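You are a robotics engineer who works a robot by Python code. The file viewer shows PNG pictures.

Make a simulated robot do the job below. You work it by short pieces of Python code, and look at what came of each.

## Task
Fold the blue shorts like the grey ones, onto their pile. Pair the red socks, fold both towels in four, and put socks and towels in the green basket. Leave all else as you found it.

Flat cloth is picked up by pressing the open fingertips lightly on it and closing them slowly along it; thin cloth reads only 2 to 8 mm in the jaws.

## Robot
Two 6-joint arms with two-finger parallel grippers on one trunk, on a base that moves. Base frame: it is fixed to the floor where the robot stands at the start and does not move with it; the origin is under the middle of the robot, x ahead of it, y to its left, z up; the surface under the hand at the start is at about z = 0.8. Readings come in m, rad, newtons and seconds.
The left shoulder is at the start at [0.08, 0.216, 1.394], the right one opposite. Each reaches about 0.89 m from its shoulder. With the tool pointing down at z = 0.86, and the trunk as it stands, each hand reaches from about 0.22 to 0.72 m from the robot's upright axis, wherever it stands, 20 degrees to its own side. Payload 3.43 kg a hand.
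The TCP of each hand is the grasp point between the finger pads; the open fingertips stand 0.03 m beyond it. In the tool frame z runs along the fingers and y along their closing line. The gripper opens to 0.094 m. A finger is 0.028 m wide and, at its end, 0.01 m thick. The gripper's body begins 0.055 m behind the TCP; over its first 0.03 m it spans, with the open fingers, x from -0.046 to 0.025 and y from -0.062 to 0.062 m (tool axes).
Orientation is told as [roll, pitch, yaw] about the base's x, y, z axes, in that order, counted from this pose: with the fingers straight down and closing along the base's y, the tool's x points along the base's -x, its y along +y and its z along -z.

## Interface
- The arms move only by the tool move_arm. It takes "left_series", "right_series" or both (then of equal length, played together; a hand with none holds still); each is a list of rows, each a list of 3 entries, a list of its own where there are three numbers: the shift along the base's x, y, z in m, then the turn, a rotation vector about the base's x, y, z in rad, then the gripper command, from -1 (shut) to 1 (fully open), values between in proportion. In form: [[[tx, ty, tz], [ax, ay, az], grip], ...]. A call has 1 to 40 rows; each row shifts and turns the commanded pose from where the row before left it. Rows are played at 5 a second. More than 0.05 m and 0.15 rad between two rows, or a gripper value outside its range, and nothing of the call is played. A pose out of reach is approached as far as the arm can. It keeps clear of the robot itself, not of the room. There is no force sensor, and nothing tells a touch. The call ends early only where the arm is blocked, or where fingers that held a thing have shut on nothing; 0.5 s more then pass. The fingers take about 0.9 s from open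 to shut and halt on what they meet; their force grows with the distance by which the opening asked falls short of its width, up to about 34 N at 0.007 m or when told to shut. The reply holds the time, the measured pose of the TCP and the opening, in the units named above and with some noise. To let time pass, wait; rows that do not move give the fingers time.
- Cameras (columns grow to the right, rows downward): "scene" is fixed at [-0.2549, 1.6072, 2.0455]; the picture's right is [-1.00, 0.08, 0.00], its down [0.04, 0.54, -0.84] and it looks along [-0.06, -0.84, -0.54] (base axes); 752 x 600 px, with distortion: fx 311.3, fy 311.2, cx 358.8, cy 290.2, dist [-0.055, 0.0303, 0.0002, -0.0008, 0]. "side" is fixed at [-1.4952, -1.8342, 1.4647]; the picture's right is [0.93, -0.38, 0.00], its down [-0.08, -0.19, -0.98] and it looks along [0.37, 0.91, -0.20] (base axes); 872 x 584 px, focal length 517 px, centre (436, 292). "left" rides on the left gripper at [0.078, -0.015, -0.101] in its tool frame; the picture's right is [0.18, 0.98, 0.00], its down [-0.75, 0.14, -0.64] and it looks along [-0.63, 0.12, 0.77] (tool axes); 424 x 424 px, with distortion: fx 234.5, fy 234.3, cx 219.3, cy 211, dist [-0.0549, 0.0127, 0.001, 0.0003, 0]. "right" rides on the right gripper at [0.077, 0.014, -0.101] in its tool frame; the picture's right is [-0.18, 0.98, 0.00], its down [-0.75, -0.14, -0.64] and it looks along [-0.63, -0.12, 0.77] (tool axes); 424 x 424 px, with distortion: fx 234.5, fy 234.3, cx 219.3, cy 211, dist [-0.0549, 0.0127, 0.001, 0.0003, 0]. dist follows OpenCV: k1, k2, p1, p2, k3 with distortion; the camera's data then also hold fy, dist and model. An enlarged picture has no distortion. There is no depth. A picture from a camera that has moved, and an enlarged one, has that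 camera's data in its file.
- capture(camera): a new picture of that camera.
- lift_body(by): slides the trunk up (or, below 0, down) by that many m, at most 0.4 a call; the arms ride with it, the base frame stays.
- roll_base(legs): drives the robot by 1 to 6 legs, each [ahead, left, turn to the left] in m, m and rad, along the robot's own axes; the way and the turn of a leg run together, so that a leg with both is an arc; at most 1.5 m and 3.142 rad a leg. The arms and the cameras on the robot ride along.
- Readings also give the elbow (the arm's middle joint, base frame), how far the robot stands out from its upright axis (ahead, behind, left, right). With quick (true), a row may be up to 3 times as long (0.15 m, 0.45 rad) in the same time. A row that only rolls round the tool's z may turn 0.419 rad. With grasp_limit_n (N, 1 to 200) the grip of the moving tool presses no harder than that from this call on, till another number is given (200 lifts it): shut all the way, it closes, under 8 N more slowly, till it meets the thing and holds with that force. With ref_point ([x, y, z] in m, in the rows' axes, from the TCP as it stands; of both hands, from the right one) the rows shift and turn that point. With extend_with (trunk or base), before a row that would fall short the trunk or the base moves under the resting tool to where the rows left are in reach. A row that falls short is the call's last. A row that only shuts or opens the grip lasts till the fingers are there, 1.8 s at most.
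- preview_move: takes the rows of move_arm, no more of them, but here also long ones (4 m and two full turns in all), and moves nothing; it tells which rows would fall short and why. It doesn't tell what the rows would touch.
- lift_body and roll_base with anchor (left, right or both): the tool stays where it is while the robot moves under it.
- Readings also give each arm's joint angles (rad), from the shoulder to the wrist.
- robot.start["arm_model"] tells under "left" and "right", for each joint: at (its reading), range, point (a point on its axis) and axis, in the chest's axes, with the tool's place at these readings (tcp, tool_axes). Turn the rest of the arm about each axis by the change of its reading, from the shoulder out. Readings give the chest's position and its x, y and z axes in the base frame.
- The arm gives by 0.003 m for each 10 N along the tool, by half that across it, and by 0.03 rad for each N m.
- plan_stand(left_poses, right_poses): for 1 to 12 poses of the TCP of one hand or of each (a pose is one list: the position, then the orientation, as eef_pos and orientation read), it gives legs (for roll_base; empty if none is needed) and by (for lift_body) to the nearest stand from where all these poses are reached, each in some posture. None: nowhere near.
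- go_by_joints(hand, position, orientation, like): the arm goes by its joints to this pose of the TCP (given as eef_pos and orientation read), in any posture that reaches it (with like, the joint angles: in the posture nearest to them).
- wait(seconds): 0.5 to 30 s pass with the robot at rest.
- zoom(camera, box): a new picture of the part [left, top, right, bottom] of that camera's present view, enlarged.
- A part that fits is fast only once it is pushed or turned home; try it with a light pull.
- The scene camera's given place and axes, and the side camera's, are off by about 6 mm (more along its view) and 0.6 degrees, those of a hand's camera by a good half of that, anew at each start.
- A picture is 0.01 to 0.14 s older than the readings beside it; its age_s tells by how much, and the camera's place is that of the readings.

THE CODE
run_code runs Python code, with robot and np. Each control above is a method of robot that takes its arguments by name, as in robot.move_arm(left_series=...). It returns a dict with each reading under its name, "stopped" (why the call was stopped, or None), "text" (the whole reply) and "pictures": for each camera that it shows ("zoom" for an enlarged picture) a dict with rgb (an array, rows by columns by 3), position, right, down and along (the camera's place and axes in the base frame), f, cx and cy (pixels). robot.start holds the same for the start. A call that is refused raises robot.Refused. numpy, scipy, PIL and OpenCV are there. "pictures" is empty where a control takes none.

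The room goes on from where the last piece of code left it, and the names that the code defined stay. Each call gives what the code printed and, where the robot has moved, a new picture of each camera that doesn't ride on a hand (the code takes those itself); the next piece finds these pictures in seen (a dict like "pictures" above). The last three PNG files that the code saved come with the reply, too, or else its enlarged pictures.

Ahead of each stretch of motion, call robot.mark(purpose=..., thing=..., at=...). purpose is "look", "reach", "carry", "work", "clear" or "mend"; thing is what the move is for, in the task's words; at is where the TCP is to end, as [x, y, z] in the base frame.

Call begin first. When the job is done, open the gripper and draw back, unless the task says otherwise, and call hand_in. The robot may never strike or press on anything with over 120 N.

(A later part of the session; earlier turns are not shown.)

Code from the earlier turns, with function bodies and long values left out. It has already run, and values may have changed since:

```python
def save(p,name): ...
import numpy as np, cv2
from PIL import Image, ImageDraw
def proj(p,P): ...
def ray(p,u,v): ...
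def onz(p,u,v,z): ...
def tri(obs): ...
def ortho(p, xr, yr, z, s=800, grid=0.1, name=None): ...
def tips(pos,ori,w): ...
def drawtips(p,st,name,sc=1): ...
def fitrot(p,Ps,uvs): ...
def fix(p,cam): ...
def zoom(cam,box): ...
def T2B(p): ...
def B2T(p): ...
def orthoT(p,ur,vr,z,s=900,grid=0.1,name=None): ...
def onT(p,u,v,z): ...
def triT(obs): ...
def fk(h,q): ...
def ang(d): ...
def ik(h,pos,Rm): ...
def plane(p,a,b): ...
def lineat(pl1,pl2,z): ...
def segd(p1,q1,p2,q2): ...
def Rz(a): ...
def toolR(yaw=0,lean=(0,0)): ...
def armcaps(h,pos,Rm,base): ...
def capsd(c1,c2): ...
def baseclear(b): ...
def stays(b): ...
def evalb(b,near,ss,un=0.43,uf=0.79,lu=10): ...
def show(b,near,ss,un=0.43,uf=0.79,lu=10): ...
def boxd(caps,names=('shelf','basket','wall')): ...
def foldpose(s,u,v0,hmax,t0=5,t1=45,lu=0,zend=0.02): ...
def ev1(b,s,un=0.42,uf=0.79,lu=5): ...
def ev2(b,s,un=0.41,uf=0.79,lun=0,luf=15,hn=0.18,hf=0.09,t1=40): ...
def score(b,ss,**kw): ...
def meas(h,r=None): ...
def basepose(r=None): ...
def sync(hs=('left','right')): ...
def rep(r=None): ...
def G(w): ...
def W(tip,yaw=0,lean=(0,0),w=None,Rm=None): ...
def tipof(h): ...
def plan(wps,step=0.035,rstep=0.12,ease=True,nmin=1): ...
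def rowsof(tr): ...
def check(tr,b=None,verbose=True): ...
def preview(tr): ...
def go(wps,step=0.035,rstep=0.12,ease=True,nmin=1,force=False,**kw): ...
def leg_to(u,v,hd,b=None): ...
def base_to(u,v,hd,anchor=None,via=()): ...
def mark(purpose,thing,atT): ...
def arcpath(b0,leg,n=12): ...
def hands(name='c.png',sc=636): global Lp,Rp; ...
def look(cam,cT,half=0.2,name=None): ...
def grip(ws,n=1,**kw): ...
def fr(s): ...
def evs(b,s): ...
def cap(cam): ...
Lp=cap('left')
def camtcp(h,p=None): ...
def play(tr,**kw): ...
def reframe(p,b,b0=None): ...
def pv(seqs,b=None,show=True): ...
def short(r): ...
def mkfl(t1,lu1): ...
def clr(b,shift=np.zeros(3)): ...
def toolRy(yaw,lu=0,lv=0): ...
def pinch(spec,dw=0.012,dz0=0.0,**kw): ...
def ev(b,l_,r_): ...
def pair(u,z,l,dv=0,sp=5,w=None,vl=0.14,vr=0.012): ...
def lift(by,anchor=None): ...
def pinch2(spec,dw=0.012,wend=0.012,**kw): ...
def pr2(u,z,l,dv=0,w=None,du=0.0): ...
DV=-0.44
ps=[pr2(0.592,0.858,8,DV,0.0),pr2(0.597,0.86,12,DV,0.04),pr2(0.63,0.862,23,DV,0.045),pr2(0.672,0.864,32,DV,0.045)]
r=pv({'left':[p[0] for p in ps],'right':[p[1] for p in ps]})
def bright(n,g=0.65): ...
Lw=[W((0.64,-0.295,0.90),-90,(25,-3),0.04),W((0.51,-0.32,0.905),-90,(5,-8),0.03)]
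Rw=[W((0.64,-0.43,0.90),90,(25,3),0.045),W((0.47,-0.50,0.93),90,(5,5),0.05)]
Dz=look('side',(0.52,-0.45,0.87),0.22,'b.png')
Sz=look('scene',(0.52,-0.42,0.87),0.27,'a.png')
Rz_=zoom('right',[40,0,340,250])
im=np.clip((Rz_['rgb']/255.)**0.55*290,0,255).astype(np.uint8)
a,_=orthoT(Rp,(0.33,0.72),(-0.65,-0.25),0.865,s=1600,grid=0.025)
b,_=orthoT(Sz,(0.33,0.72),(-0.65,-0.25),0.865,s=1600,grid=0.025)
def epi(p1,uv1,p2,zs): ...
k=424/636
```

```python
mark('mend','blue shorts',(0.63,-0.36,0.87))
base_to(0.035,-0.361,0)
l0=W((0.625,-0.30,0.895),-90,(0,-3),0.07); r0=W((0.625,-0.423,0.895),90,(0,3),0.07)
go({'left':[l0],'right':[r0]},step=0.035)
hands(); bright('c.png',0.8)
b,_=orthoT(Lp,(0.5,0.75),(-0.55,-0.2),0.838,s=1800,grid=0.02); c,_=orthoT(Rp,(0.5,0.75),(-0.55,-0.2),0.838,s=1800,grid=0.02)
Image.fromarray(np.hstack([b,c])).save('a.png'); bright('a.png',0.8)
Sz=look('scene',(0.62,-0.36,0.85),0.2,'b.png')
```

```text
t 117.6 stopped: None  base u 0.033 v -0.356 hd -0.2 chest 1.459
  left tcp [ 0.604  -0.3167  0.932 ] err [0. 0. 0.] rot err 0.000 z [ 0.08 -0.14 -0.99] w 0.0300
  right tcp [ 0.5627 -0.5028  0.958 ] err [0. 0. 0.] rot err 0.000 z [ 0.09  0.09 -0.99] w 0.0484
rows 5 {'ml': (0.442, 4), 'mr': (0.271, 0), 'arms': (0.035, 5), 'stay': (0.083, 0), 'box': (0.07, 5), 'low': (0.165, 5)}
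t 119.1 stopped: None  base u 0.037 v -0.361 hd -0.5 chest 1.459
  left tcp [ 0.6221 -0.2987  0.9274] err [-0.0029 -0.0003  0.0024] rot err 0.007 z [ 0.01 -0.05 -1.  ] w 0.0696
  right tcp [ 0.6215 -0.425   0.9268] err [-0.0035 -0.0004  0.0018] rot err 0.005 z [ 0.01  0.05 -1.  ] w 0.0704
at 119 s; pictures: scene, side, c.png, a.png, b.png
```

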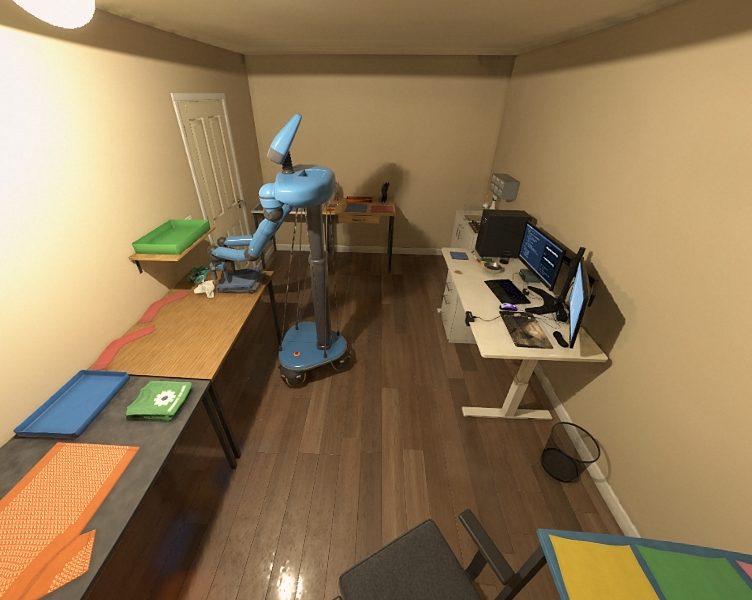

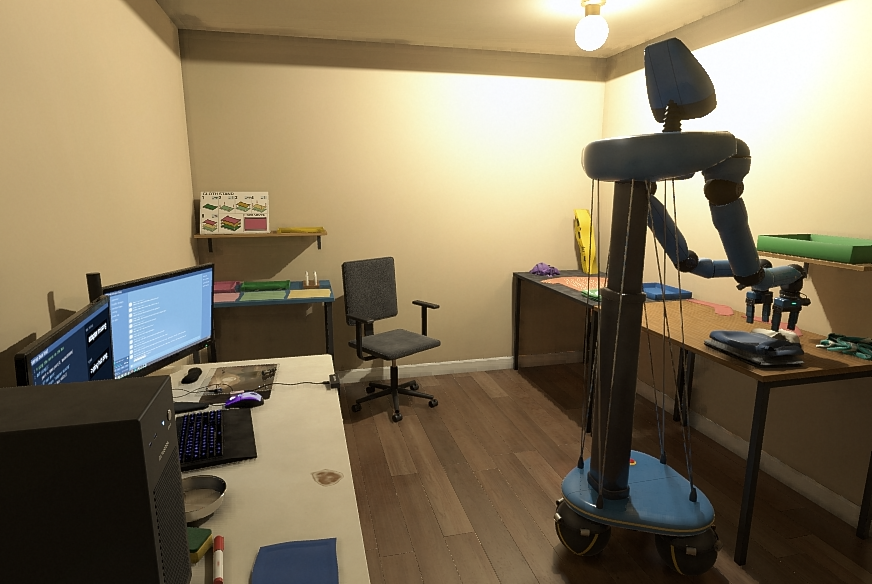

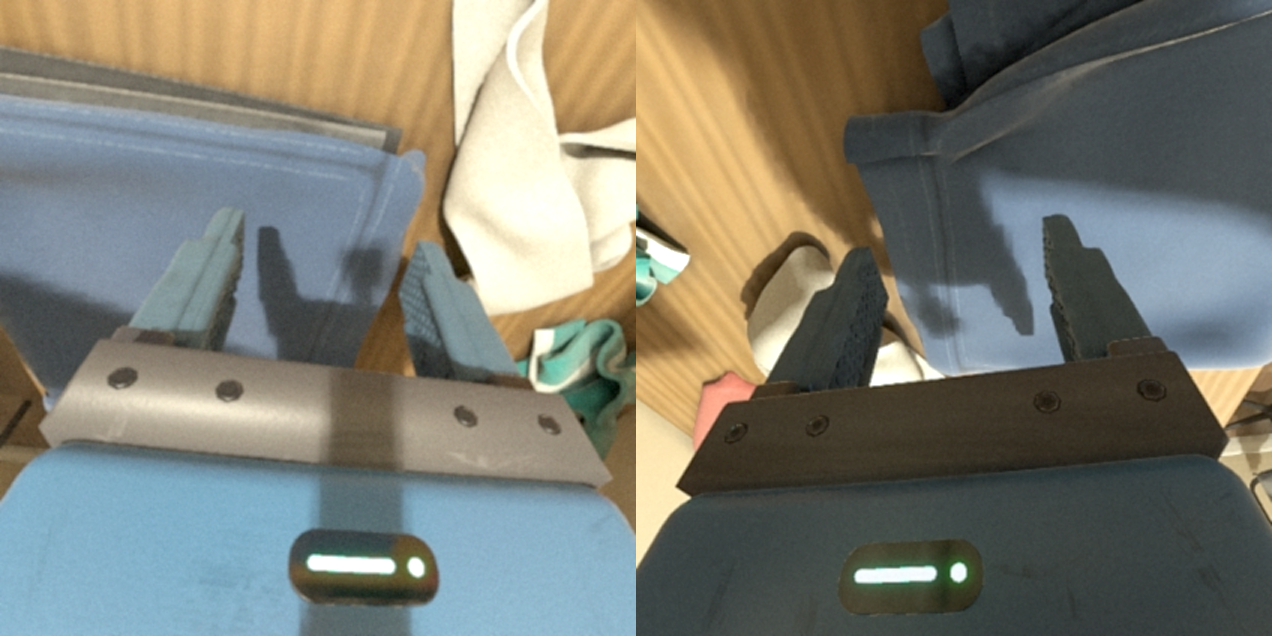

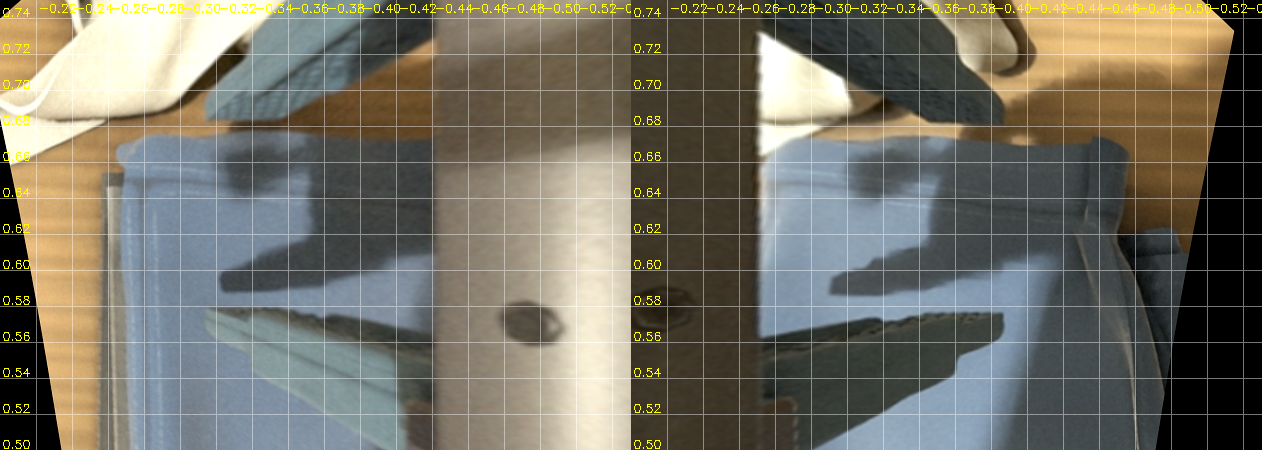

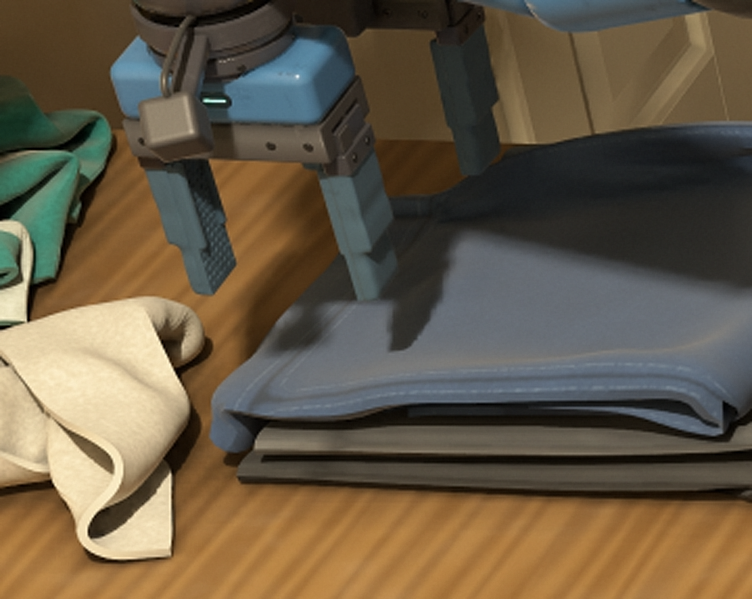

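```python
Lz=zoom('left',[200,50,320,170]); Image.fromarray(cv2.resize(Lz['rgb'],(848,848),interpolation=cv2.INTER_CUBIC)).save('a.png')
k=424/636
print('grey top corner',triT([(Lp,387*k-0.17,131*k-0.17),(Sz,256,450)]))
print('grey low corner',triT([(Lp,403*k-0.17,129*k-0.17),(Sz,239,477)]))
print('towel corner',triT([(Sz,171,557),(Lp,455*k,0)]))
Dz=look('side',(0.64,-0.44,0.84),0.13,'b.png'); bright('b.png')
```

```text
grey top corner (array([ 0.6483, -0.2635,  0.8212]), array([0.0021, 0.0021]))
grey low corner (array([ 0.6607, -0.2642,  0.8048]), array([0.0017, 0.0017]))
towel corner (array([ 0.6684, -0.2037,  0.7987]), array([0.0016, 0.0016]))
at 119 s; pictures: a.png, b.png
```

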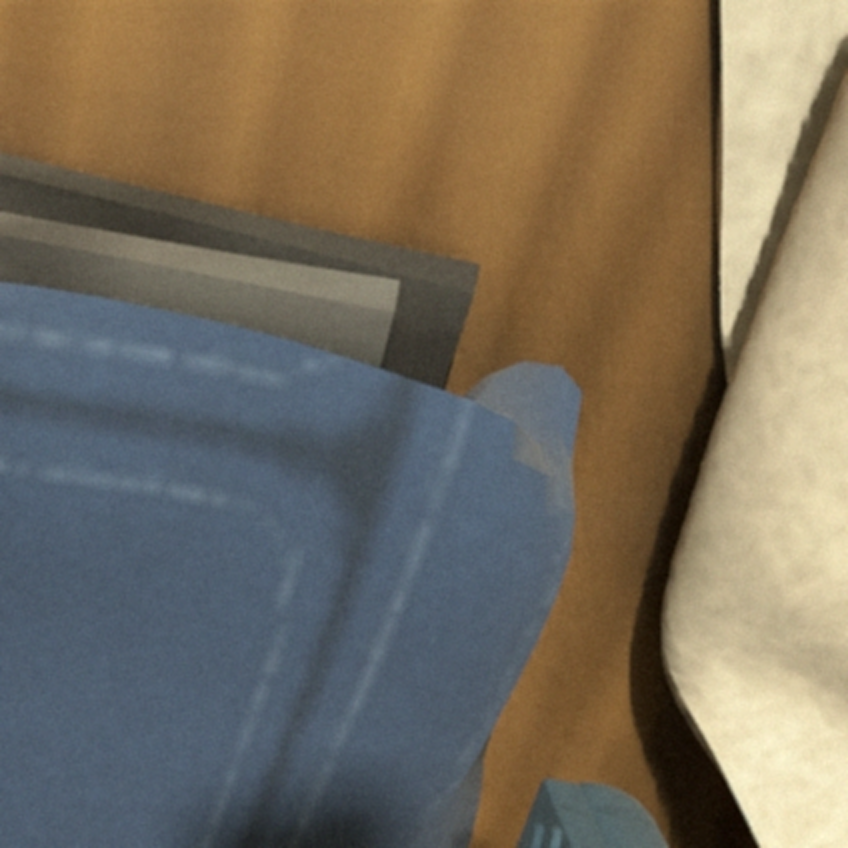

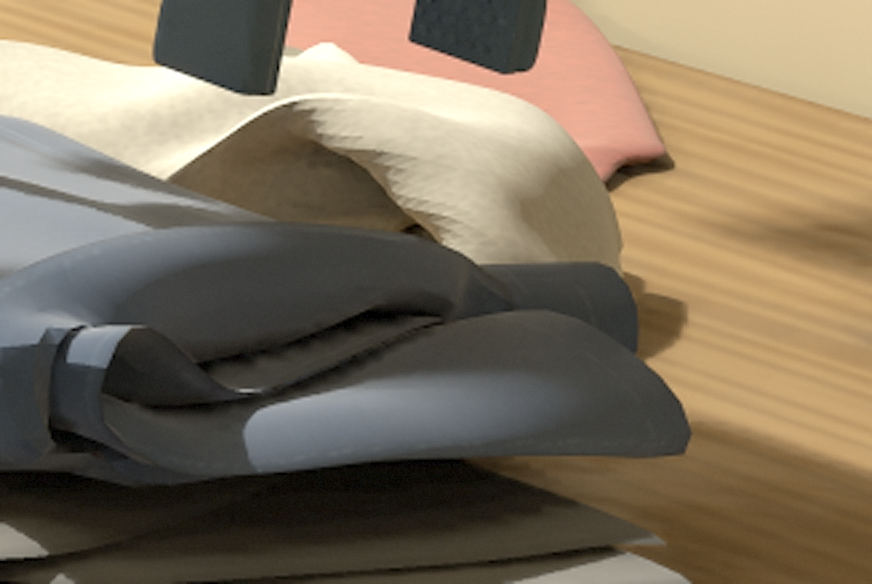

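```python
l1=W((0.653,-0.298,0.829),-90,(-6,-3),0.058); r1=W((0.651,-0.42,0.829),90,(-6,3),0.058)
l2=W((0.634,-0.298,0.8295),-90,(-6,-3)); r2=W((0.632,-0.42,0.8295),90,(-6,3))
print(ev(basepose(),l1,r1),ev(basepose(),l2,r2))
r=pv({'left':[l1,l2],'right':[r1,r2]})
if not short(r):
    go({'left':[W((0.653,-0.298,0.86),-90,(-5,-3),0.058),l1],'right':[W((0.651,-0.42,0.86),90,(-5,3),0.058),r1]},step=[0.025,0.012])
    hands(); look('side',(0.63,-0.42,0.84),0.15,'b.png'); look('scene',(0.62,-0.36,0.85),0.2,'a.png'); [bright(n,0.75) for n in ('a.png','b.png','c.png')]
```

```text
[-1 -1] [-1 -1]
left hand would fall short: row 1 (row 1: the arm is stretched; short by 0.013 m and 0.017 rad; another posture of the arm reaches the last pose; with extend_with the robot looks for a place from which the rows are in reach)
right hand would fall short: row 1 (row 1: the arm is stretched; short by 0.014 m and 0.017 rad; another posture of the arm reaches the last pose; with extend_with the robot looks for a place from which the rows are in reach)
at 119 s; pictures: scene, side
```

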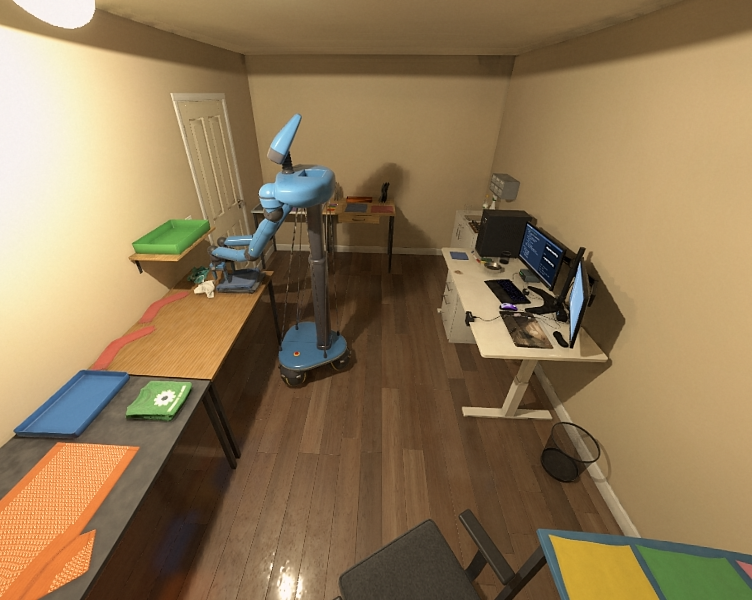

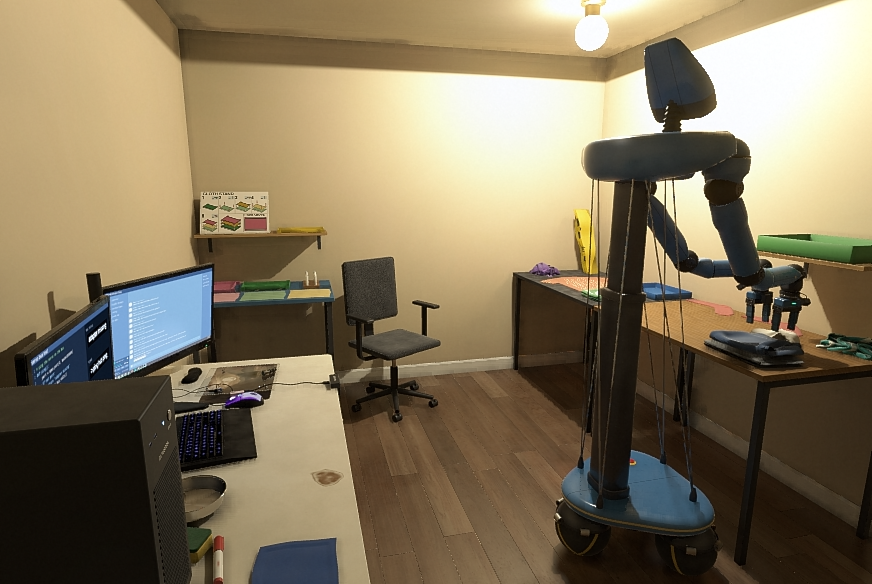

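```python
base_to(0.072,-0.361,0)
print(ev(basepose(),l1,r1),ev(basepose(),l2,r2))
r=pv({'left':[l1,l2],'right':[r1,r2]})
if not short(r):
    go({'left':[W((0.653,-0.298,0.86),-90,(-5,-3),0.058),l1],'right':[W((0.651,-0.42,0.86),90,(-5,3),0.058),r1]},step=[0.025,0.012])
    hands(); look('side',(0.63,-0.42,0.84),0.15,'b.png'); look('scene',(0.62,-0.36,0.85),0.2,'a.png'); [bright(n,0.75) for n in ('a.png','b.png','c.png')]
```

```text
t 120.7 stopped: None  base u 0.074 v -0.364 hd 0.3 chest 1.459
  left tcp [ 0.6581 -0.2935  0.9256] err [0. 0. 0.] rot err 0.000 z [ 0.01 -0.05 -1.  ] w 0.0696
  right tcp [ 0.6591 -0.4198  0.9254] err [0. 0. 0.] rot err 0.000 z [-0.    0.05 -1.  ] w 0.0704
[0.094 0.101 0.033 0.203 0.084 0.063 0.064 0.095] [0.214 0.221 0.033 0.199 0.084 0.074 0.076 0.095]
every row is in reach
rows 6 {'ml': (0.094, 6), 'mr': (0.101, 6), 'arms': (0.033, 2), 'stay': (0.084, 6), 'box': (0.036, 0), 'low': (0.095, 6)}
t 122.3 stopped: None  base u 0.073 v -0.365 hd 0.3 chest 1.459
  left tcp [ 0.6537 -0.2969  0.8631] err [-0.0024 -0.0005  0.0043] rot err 0.005 z [-0.1  -0.06 -0.99] w 0.0584
  right tcp [ 0.6522 -0.4211  0.8637] err [-0.002   0.0005  0.0049] rot err 0.002 z [-0.1   0.05 -0.99] w 0.0584
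at 122 s; pictures: scene, side, a.png, b.png, c.png
```

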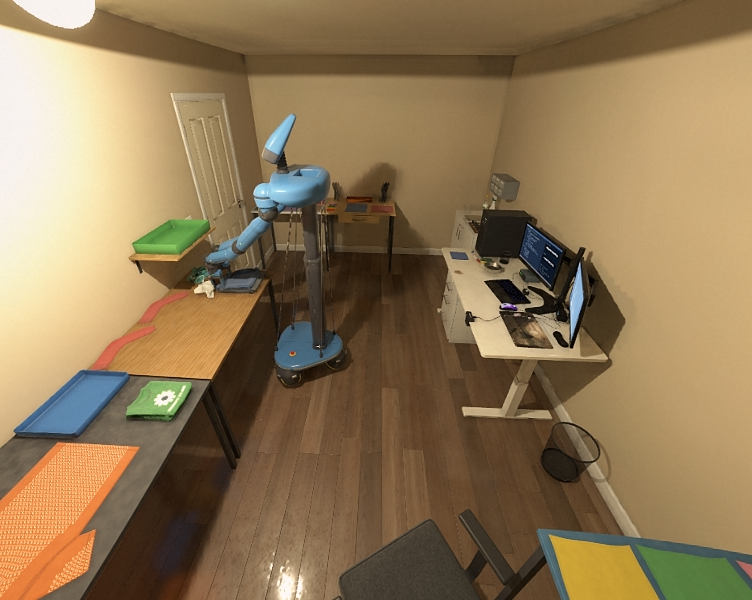

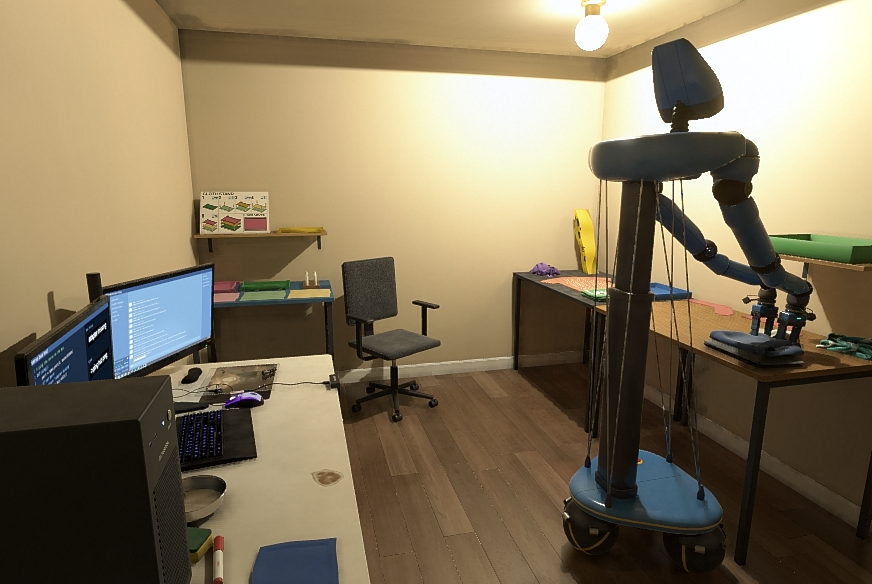

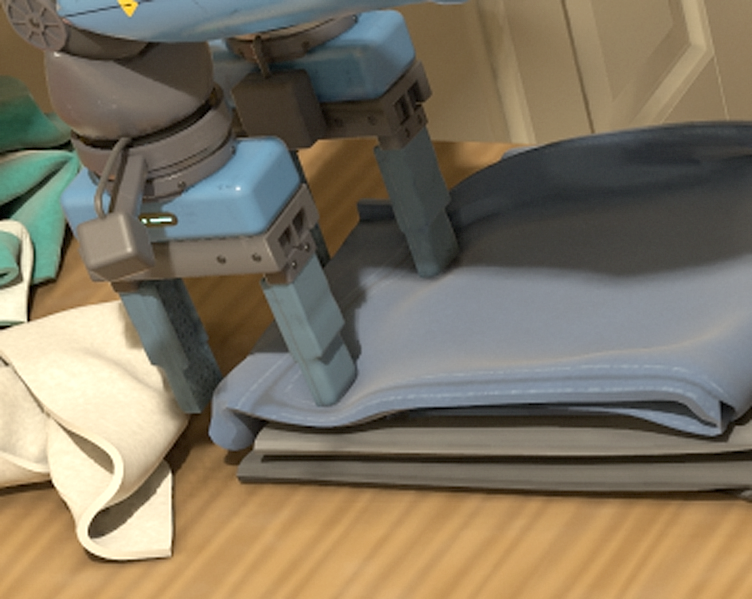

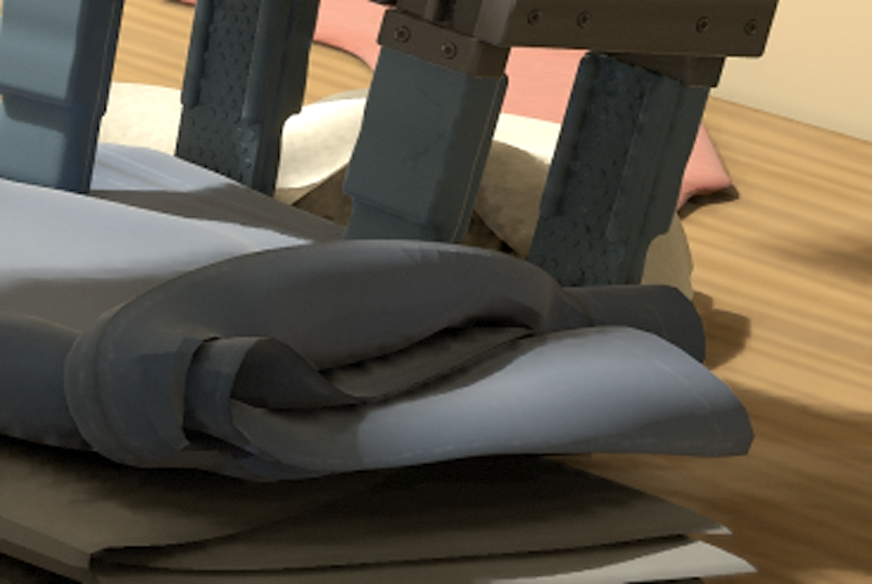

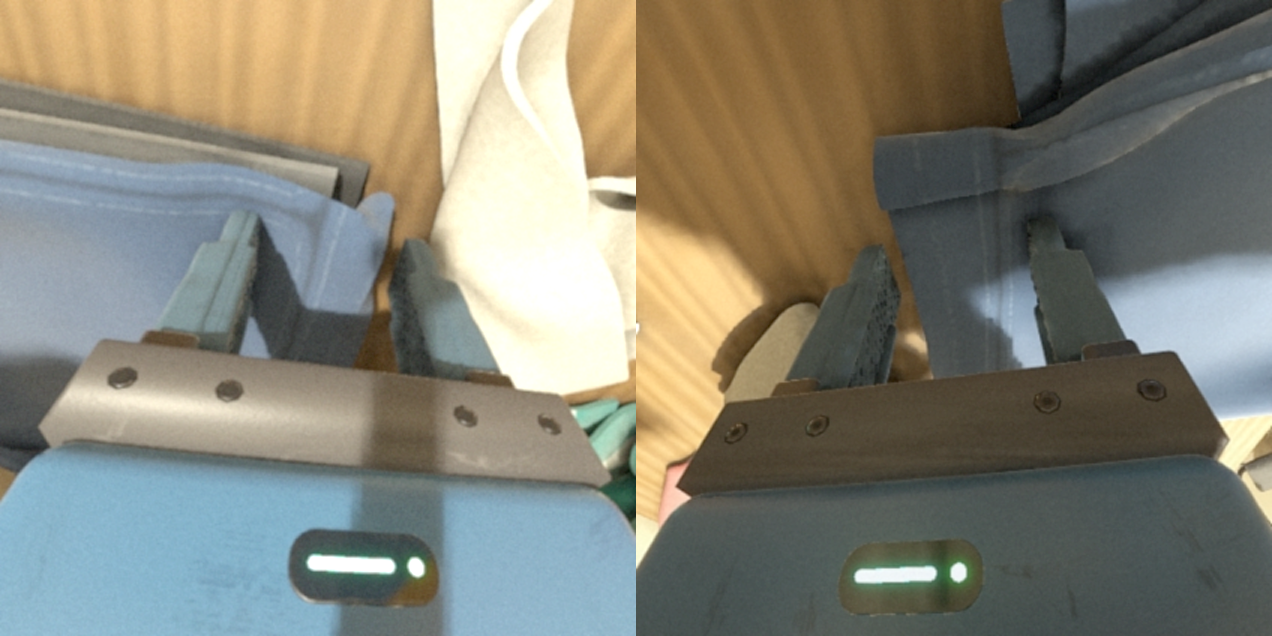

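```python
l2=W((0.636,-0.298,0.8325),-90,(-8,-3)); r2=W((0.634,-0.42,0.8325),90,(-8,3))
pinch2({'left':l2,'right':r2},dw=0.01)
hands(); look('side',(0.63,-0.42,0.84),0.15,'b.png'); look('scene',(0.62,-0.36,0.85),0.2,'a.png'); [bright(n,0.75) for n in ('a.png','b.png','c.png')]
```

```text
t 123.9 stopped: None  base u 0.073 v -0.364 hd 0.3 chest 1.459
  left tcp [ 0.6424 -0.2977  0.8687] err [ 0.0023 -0.0013  0.0065] rot err 0.021 z [-0.12 -0.05 -0.99] w 0.0108
  right tcp [ 0.6403 -0.421   0.8671] err [0.0022 0.0006 0.0049] rot err 0.014 z [-0.13  0.06 -0.99] w 0.0096
at 124 s; pictures: scene, side, a.png, b.png, c.png
```

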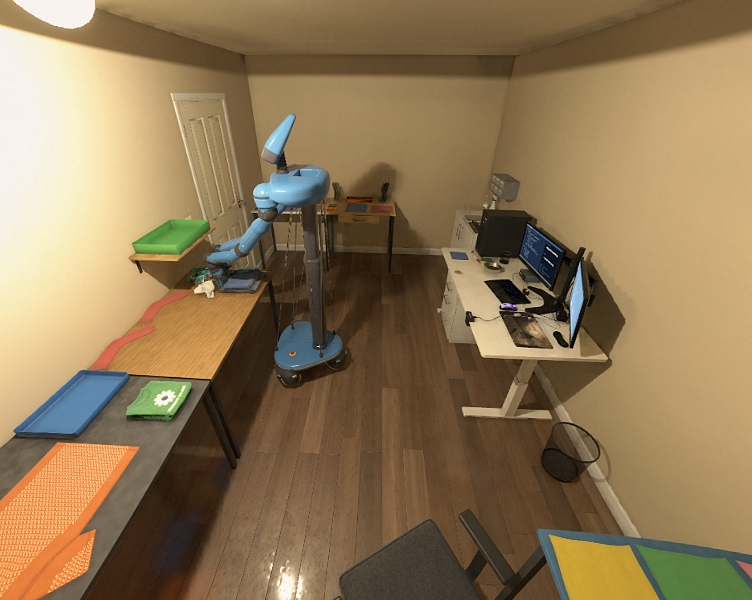

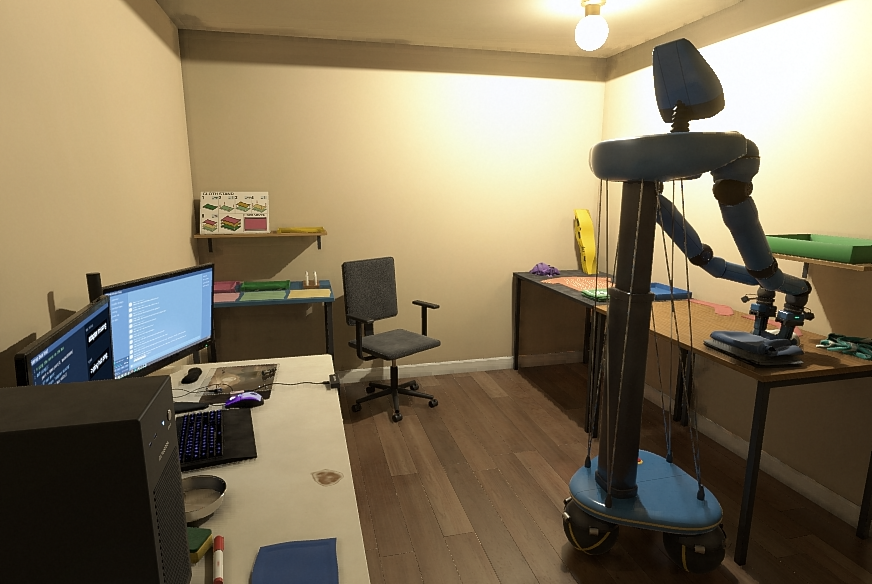

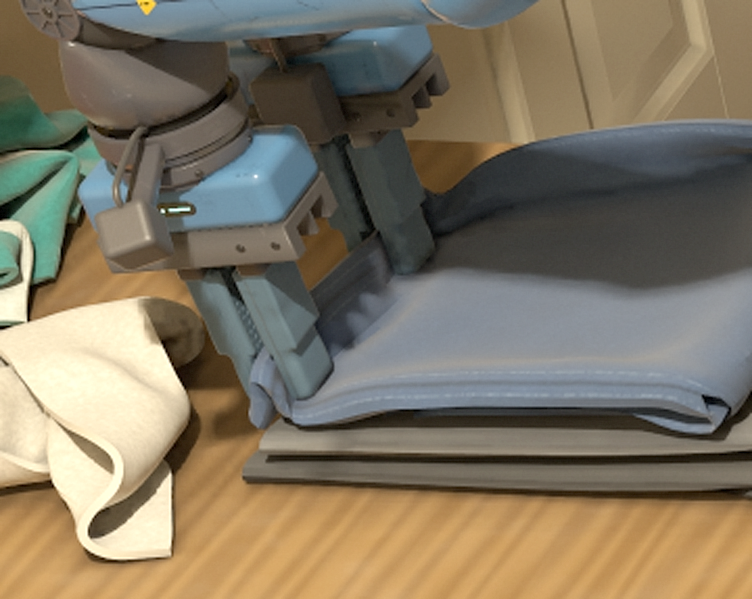

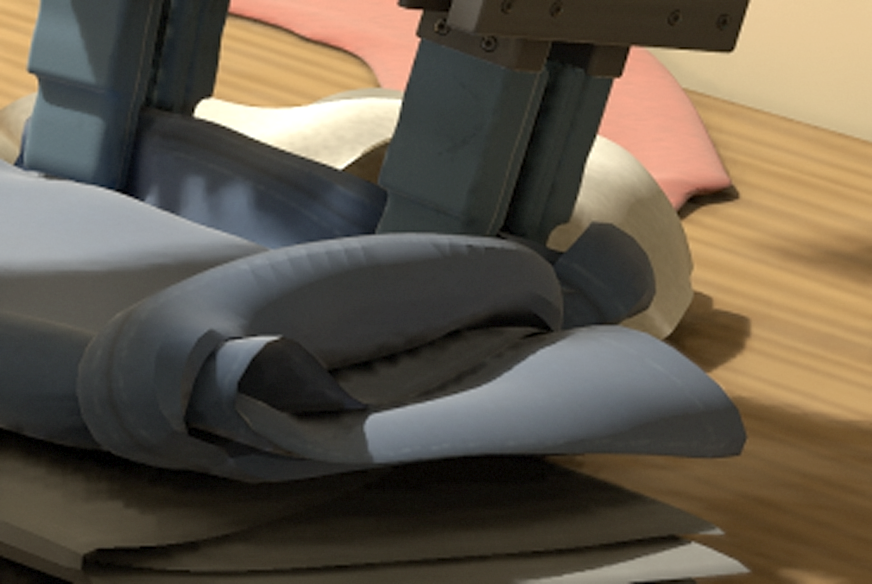

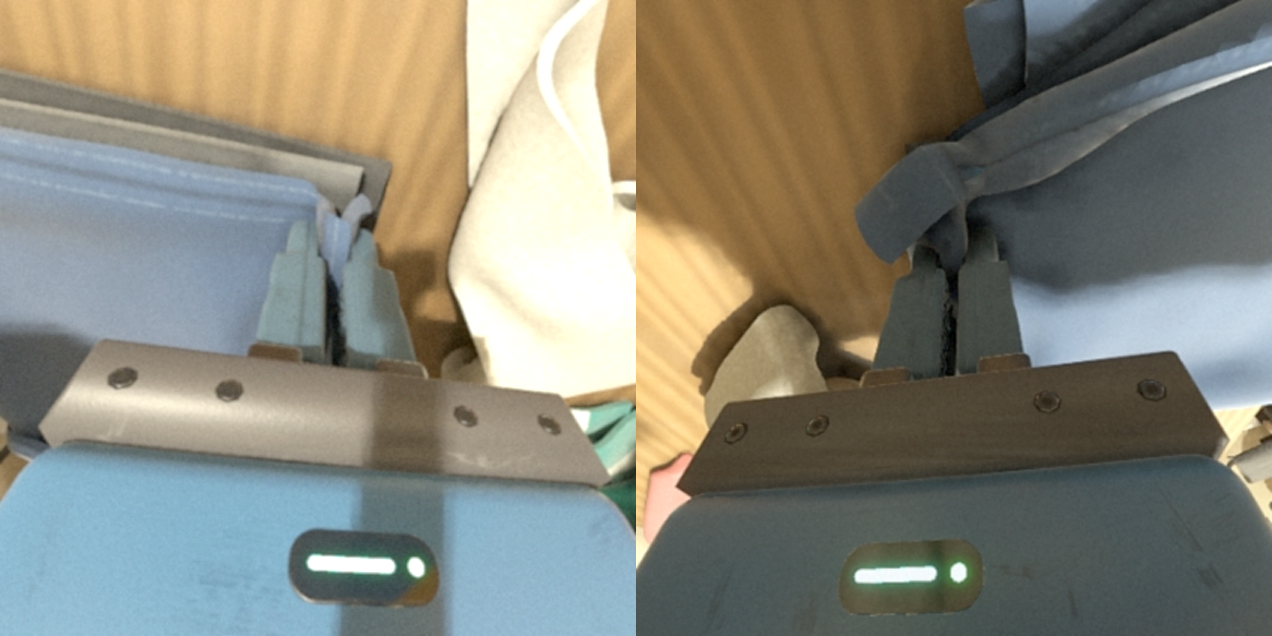

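```python
def pr3(u,z,l,dv=0,w=None,dz=0.0): 
    return W((u,-0.298+dv,z-dz/2),-90,(l,-3),w),W((u,-0.42+dv,z+dz/2),90,(l,3),w)
ps=[pr3(0.625,0.89,3),pr3(0.585,1.0,28),pr3(0.575,1.11,52),pr3(0.595,1.22,68),pr3(0.62,1.305,77)]
for p in ps: print(ev(basepose(),*p))
r=pv({'left':[p[0] for p in ps],'right':[p[1] for p in ps]})
if not short(r):
    go({'left':[p[0] for p in ps],'right':[p[1] for p in ps]},step=0.03)
    Dz=look('side',(0.6,-0.42,1.04),0.42,'b.png'); Sz=look('scene',(0.6,-0.4,1.04),0.4,'a.png'); hands(); [bright(n,0.7) for n in ('a.png','b.png','c.png')]
```

```text
[0.41  0.413 0.033 0.175 0.083 0.083 0.083 0.158]
[0.446 0.443 0.032 0.134 0.052 0.138 0.138 0.239]
[0.25  0.26  0.03  0.144 0.04  0.159 0.159 0.291]
[0.123 0.134 0.029 0.134 0.039 0.142 0.142 0.28 ]
[0.09  0.102 0.028 0.124 0.06  0.134 0.134 0.266]
every row is in reach
rows 17 {'ml': (0.09, 17), 'mr': (0.102, 17), 'arms': (0.028, 17), 'stay': (0.039, 13), 'box': (0.064, 1), 'low': (0.096, 0)}
t 127.8 stopped: None  base u 0.073 v -0.365 hd 0.3 chest 1.459
  left tcp [ 0.5893 -0.2973  1.3133] err [-0.0015 -0.0005  0.0016] rot err 0.005 z [ 0.97 -0.03 -0.23] w 0.0080
  right tcp [ 0.5893 -0.4209  1.3128] err [-0.0015  0.0002  0.0011] rot err 0.007 z [ 0.98  0.04 -0.22] w 0.0080
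at 131 s; pictures: scene, side, a.png, b.png, c.png
```

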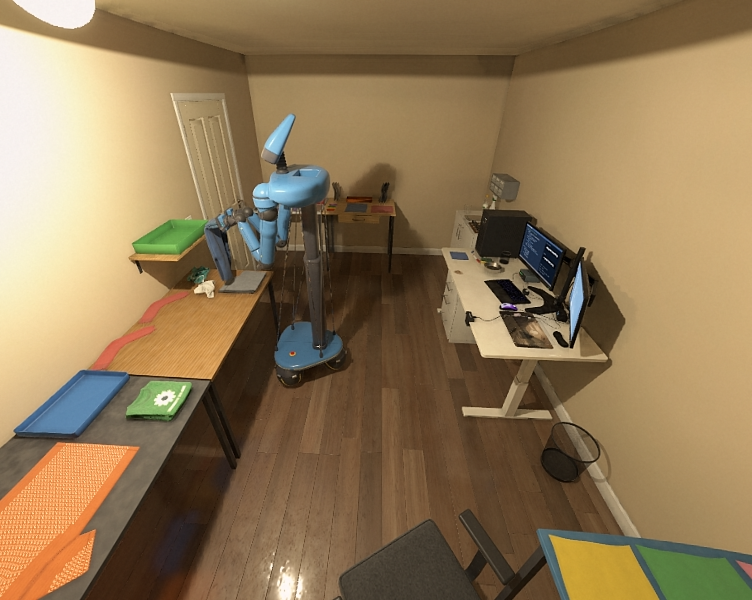

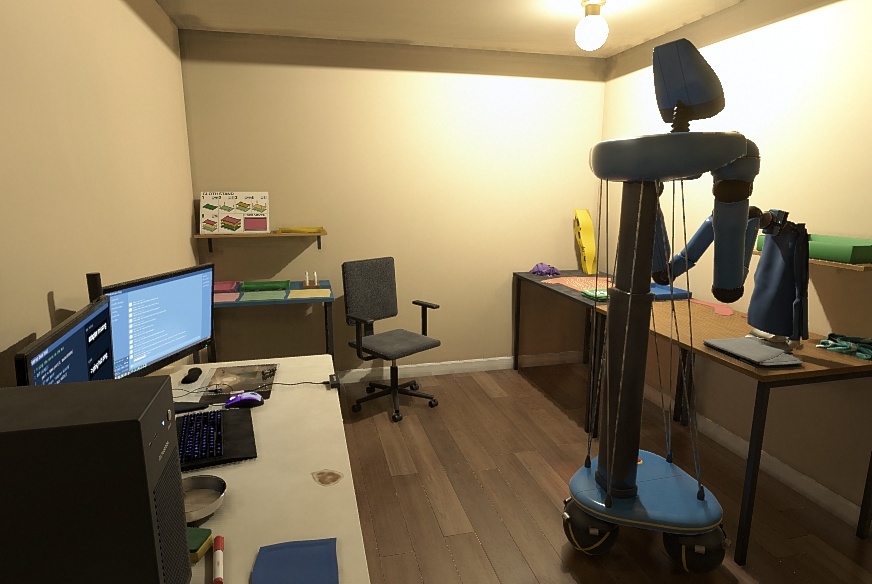

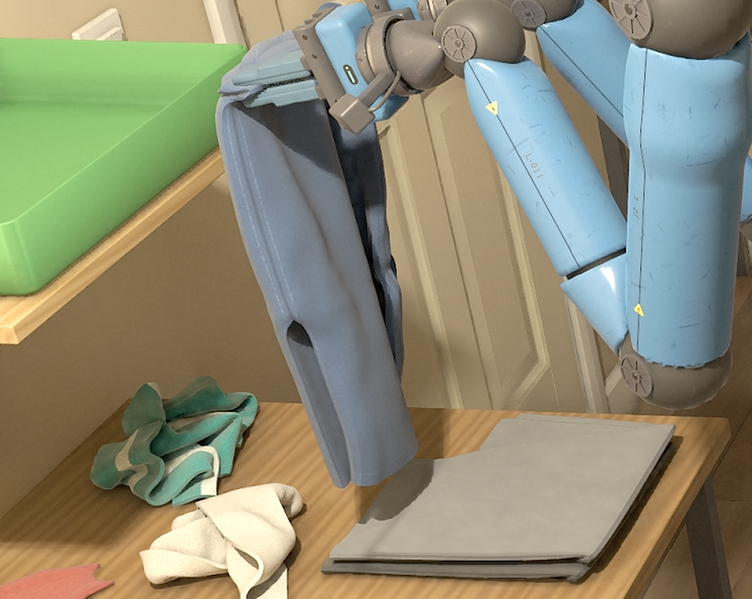

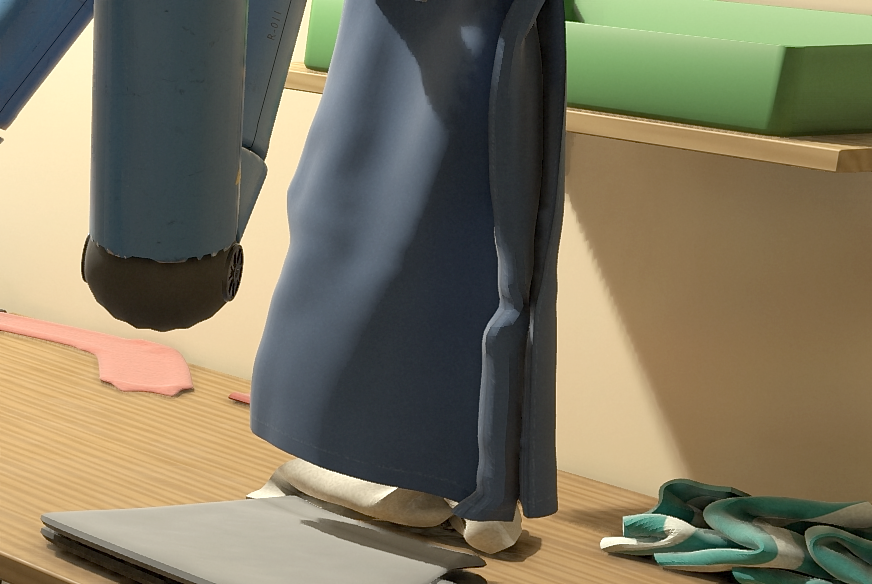

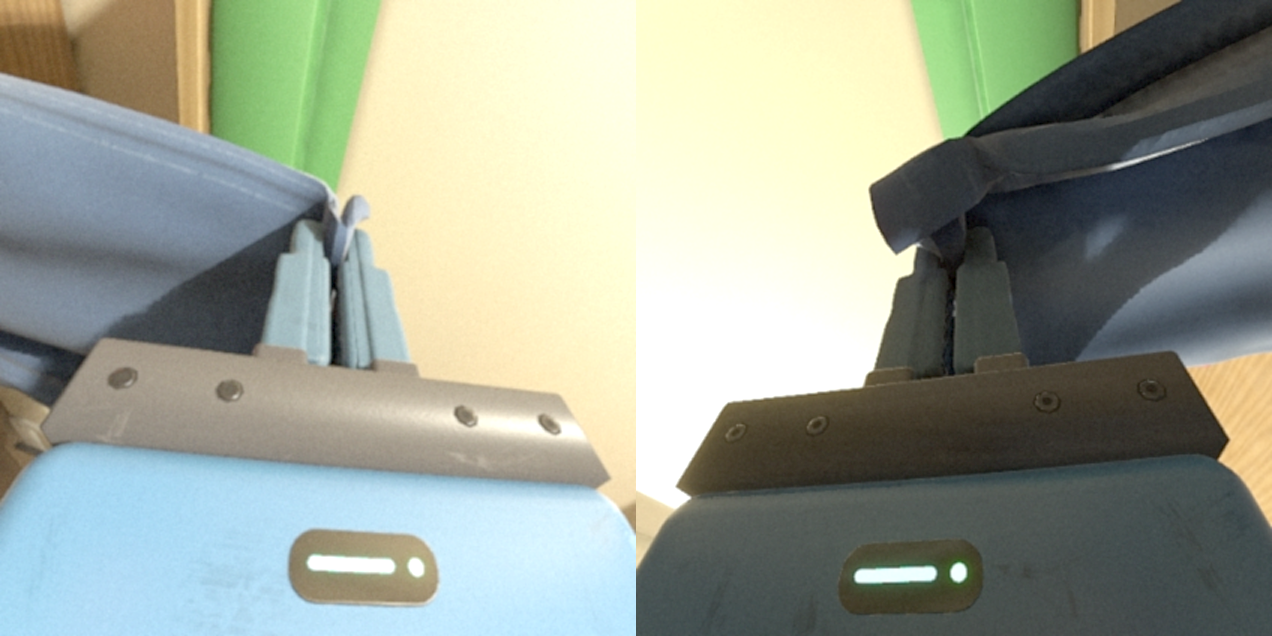

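```python
print(triT([(Dz,252,432),(Sz,358,484)]))
base_to(-0.06,-0.465,0)
print(tipof('left'),tipof('right'))
Dz=look('side',(0.5,-0.5,1.04),0.42,'b.png'); Sz=look('scene',(0.5,-0.5,1.04),0.4,'a.png'); [bright(n,0.7) for n in ('a.png','b.png')]
```

```text
(array([ 0.5964, -0.2736,  0.8939]), array([0.0094, 0.0094]))
t 135.8 stopped: None  base u -0.069 v -0.460 hd -0.4 chest 1.459
  left tcp [ 0.4521 -0.401   1.3136] err [0. 0. 0.] rot err 0.000 z [ 0.97 -0.04 -0.22] w 0.0080
  right tcp [ 0.4518 -0.5252  1.3131] err [0. 0. 0.] rot err 0.000 z [ 0.98  0.03 -0.22] w 0.0080
[ 0.4814 -0.4022  1.3069] [ 0.4811 -0.5243  1.3066]
at 137 s; pictures: scene, side, a.png, b.png
```

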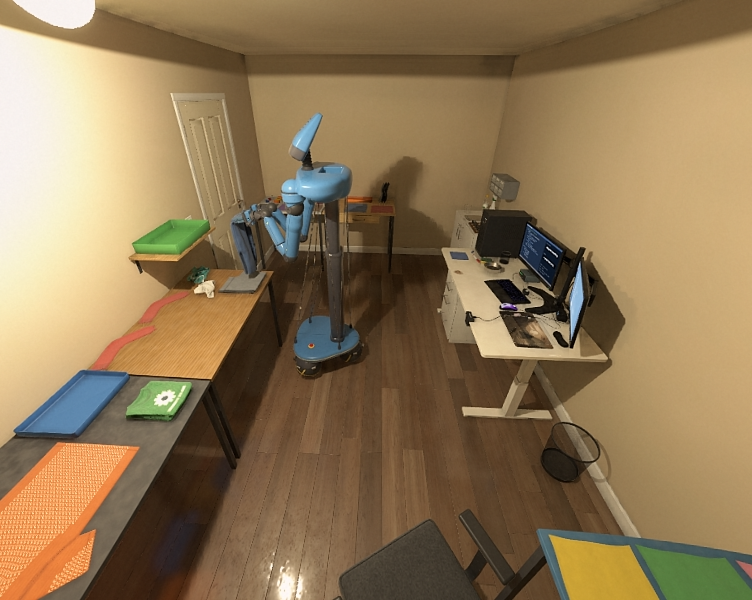

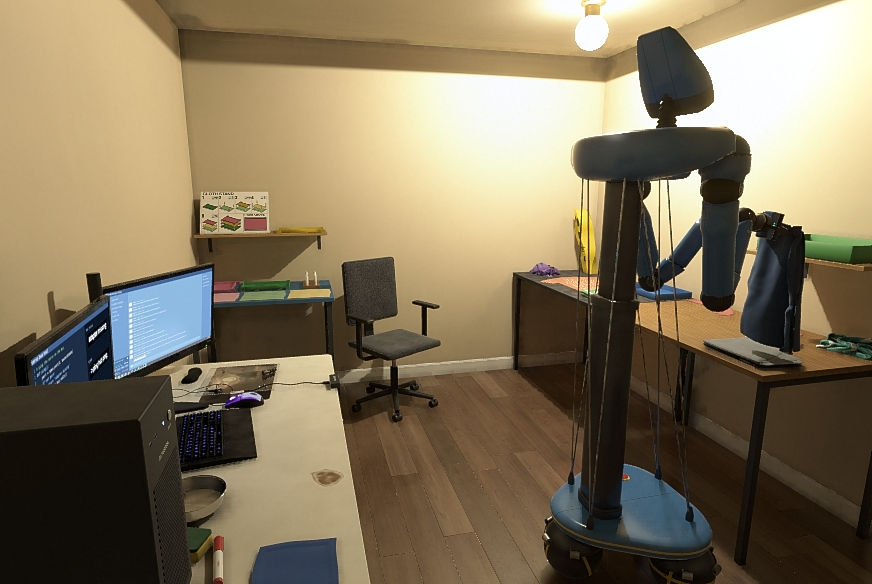

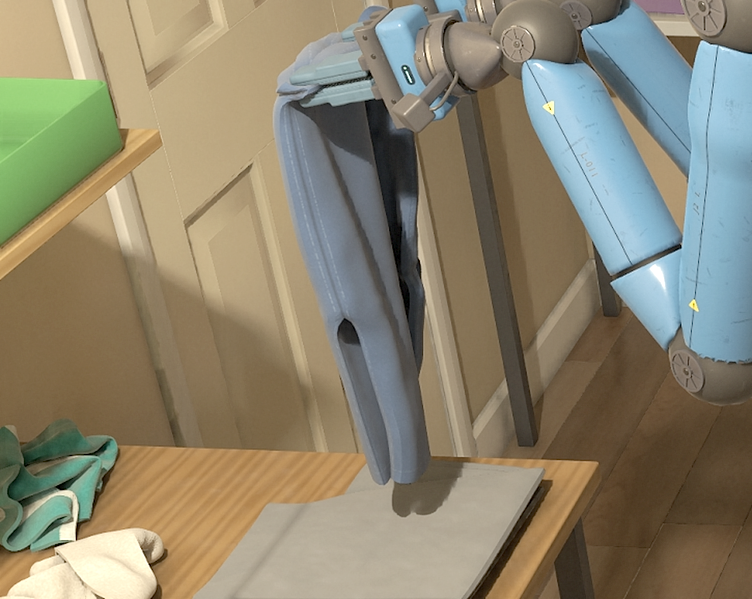

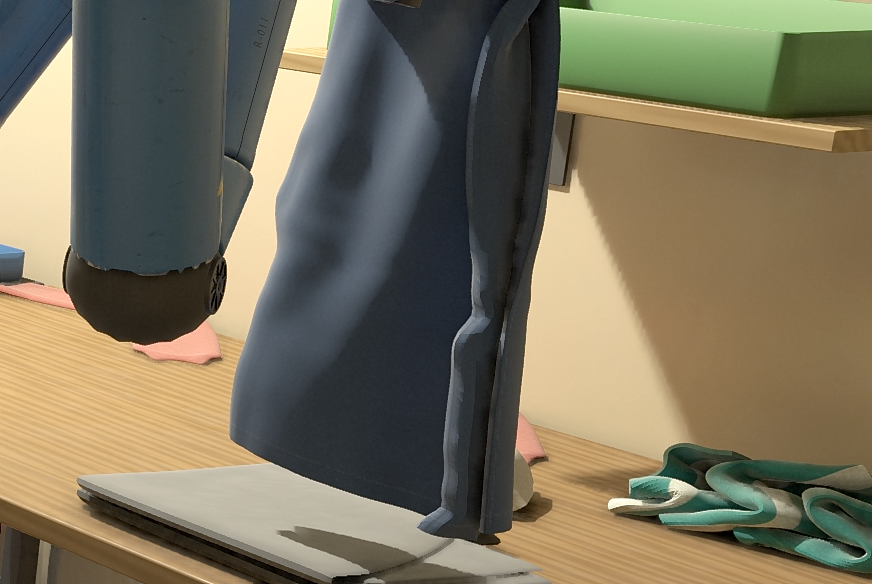

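```python
dv=-0.105
ps=[pr3(0.55,1.30,74,dv),pr3(0.60,1.288,71,dv),pr3(0.597,1.262,69,dv),pr3(0.535,1.245,68,dv),pr3(0.465,1.205,66,dv)]
r=pv({'left':[p[0] for p in ps],'right':[p[1] for p in ps]})
if not short(r):
    go({'left':[p[0] for p in ps],'right':[p[1] for p in ps]},step=[0.02,0.015,0.009,0.018,0.02])
    Dz=look('side',(0.52,-0.52,0.93),0.3,'b.png'); Sz=look('scene',(0.52,-0.5,0.95),0.33,'a.png'); hands(); [bright(n,0.65) for n in ('a.png','b.png','c.png')]
```

```text
every row is in reach
rows 19 {'ml': (0.104, 0), 'mr': (0.107, 0), 'arms': (0.028, 2), 'stay': (0.041, 19), 'box': (0.145, 10), 'low': (0.318, 10)}
t 145.2 stopped: None  base u -0.069 v -0.460 hd -0.4 chest 1.459
  left tcp [ 0.4393 -0.4001  1.2166] err [ 0.0017  0.0017 -0.0006] rot err 0.004 z [ 0.91 -0.04 -0.41] w 0.0080
  right tcp [ 0.4393 -0.5245  1.2161] err [ 0.0017  0.0018 -0.0011] rot err 0.009 z [ 0.91  0.04 -0.41] w 0.0080
at 146 s; pictures: scene, side, a.png, b.png, c.png
```

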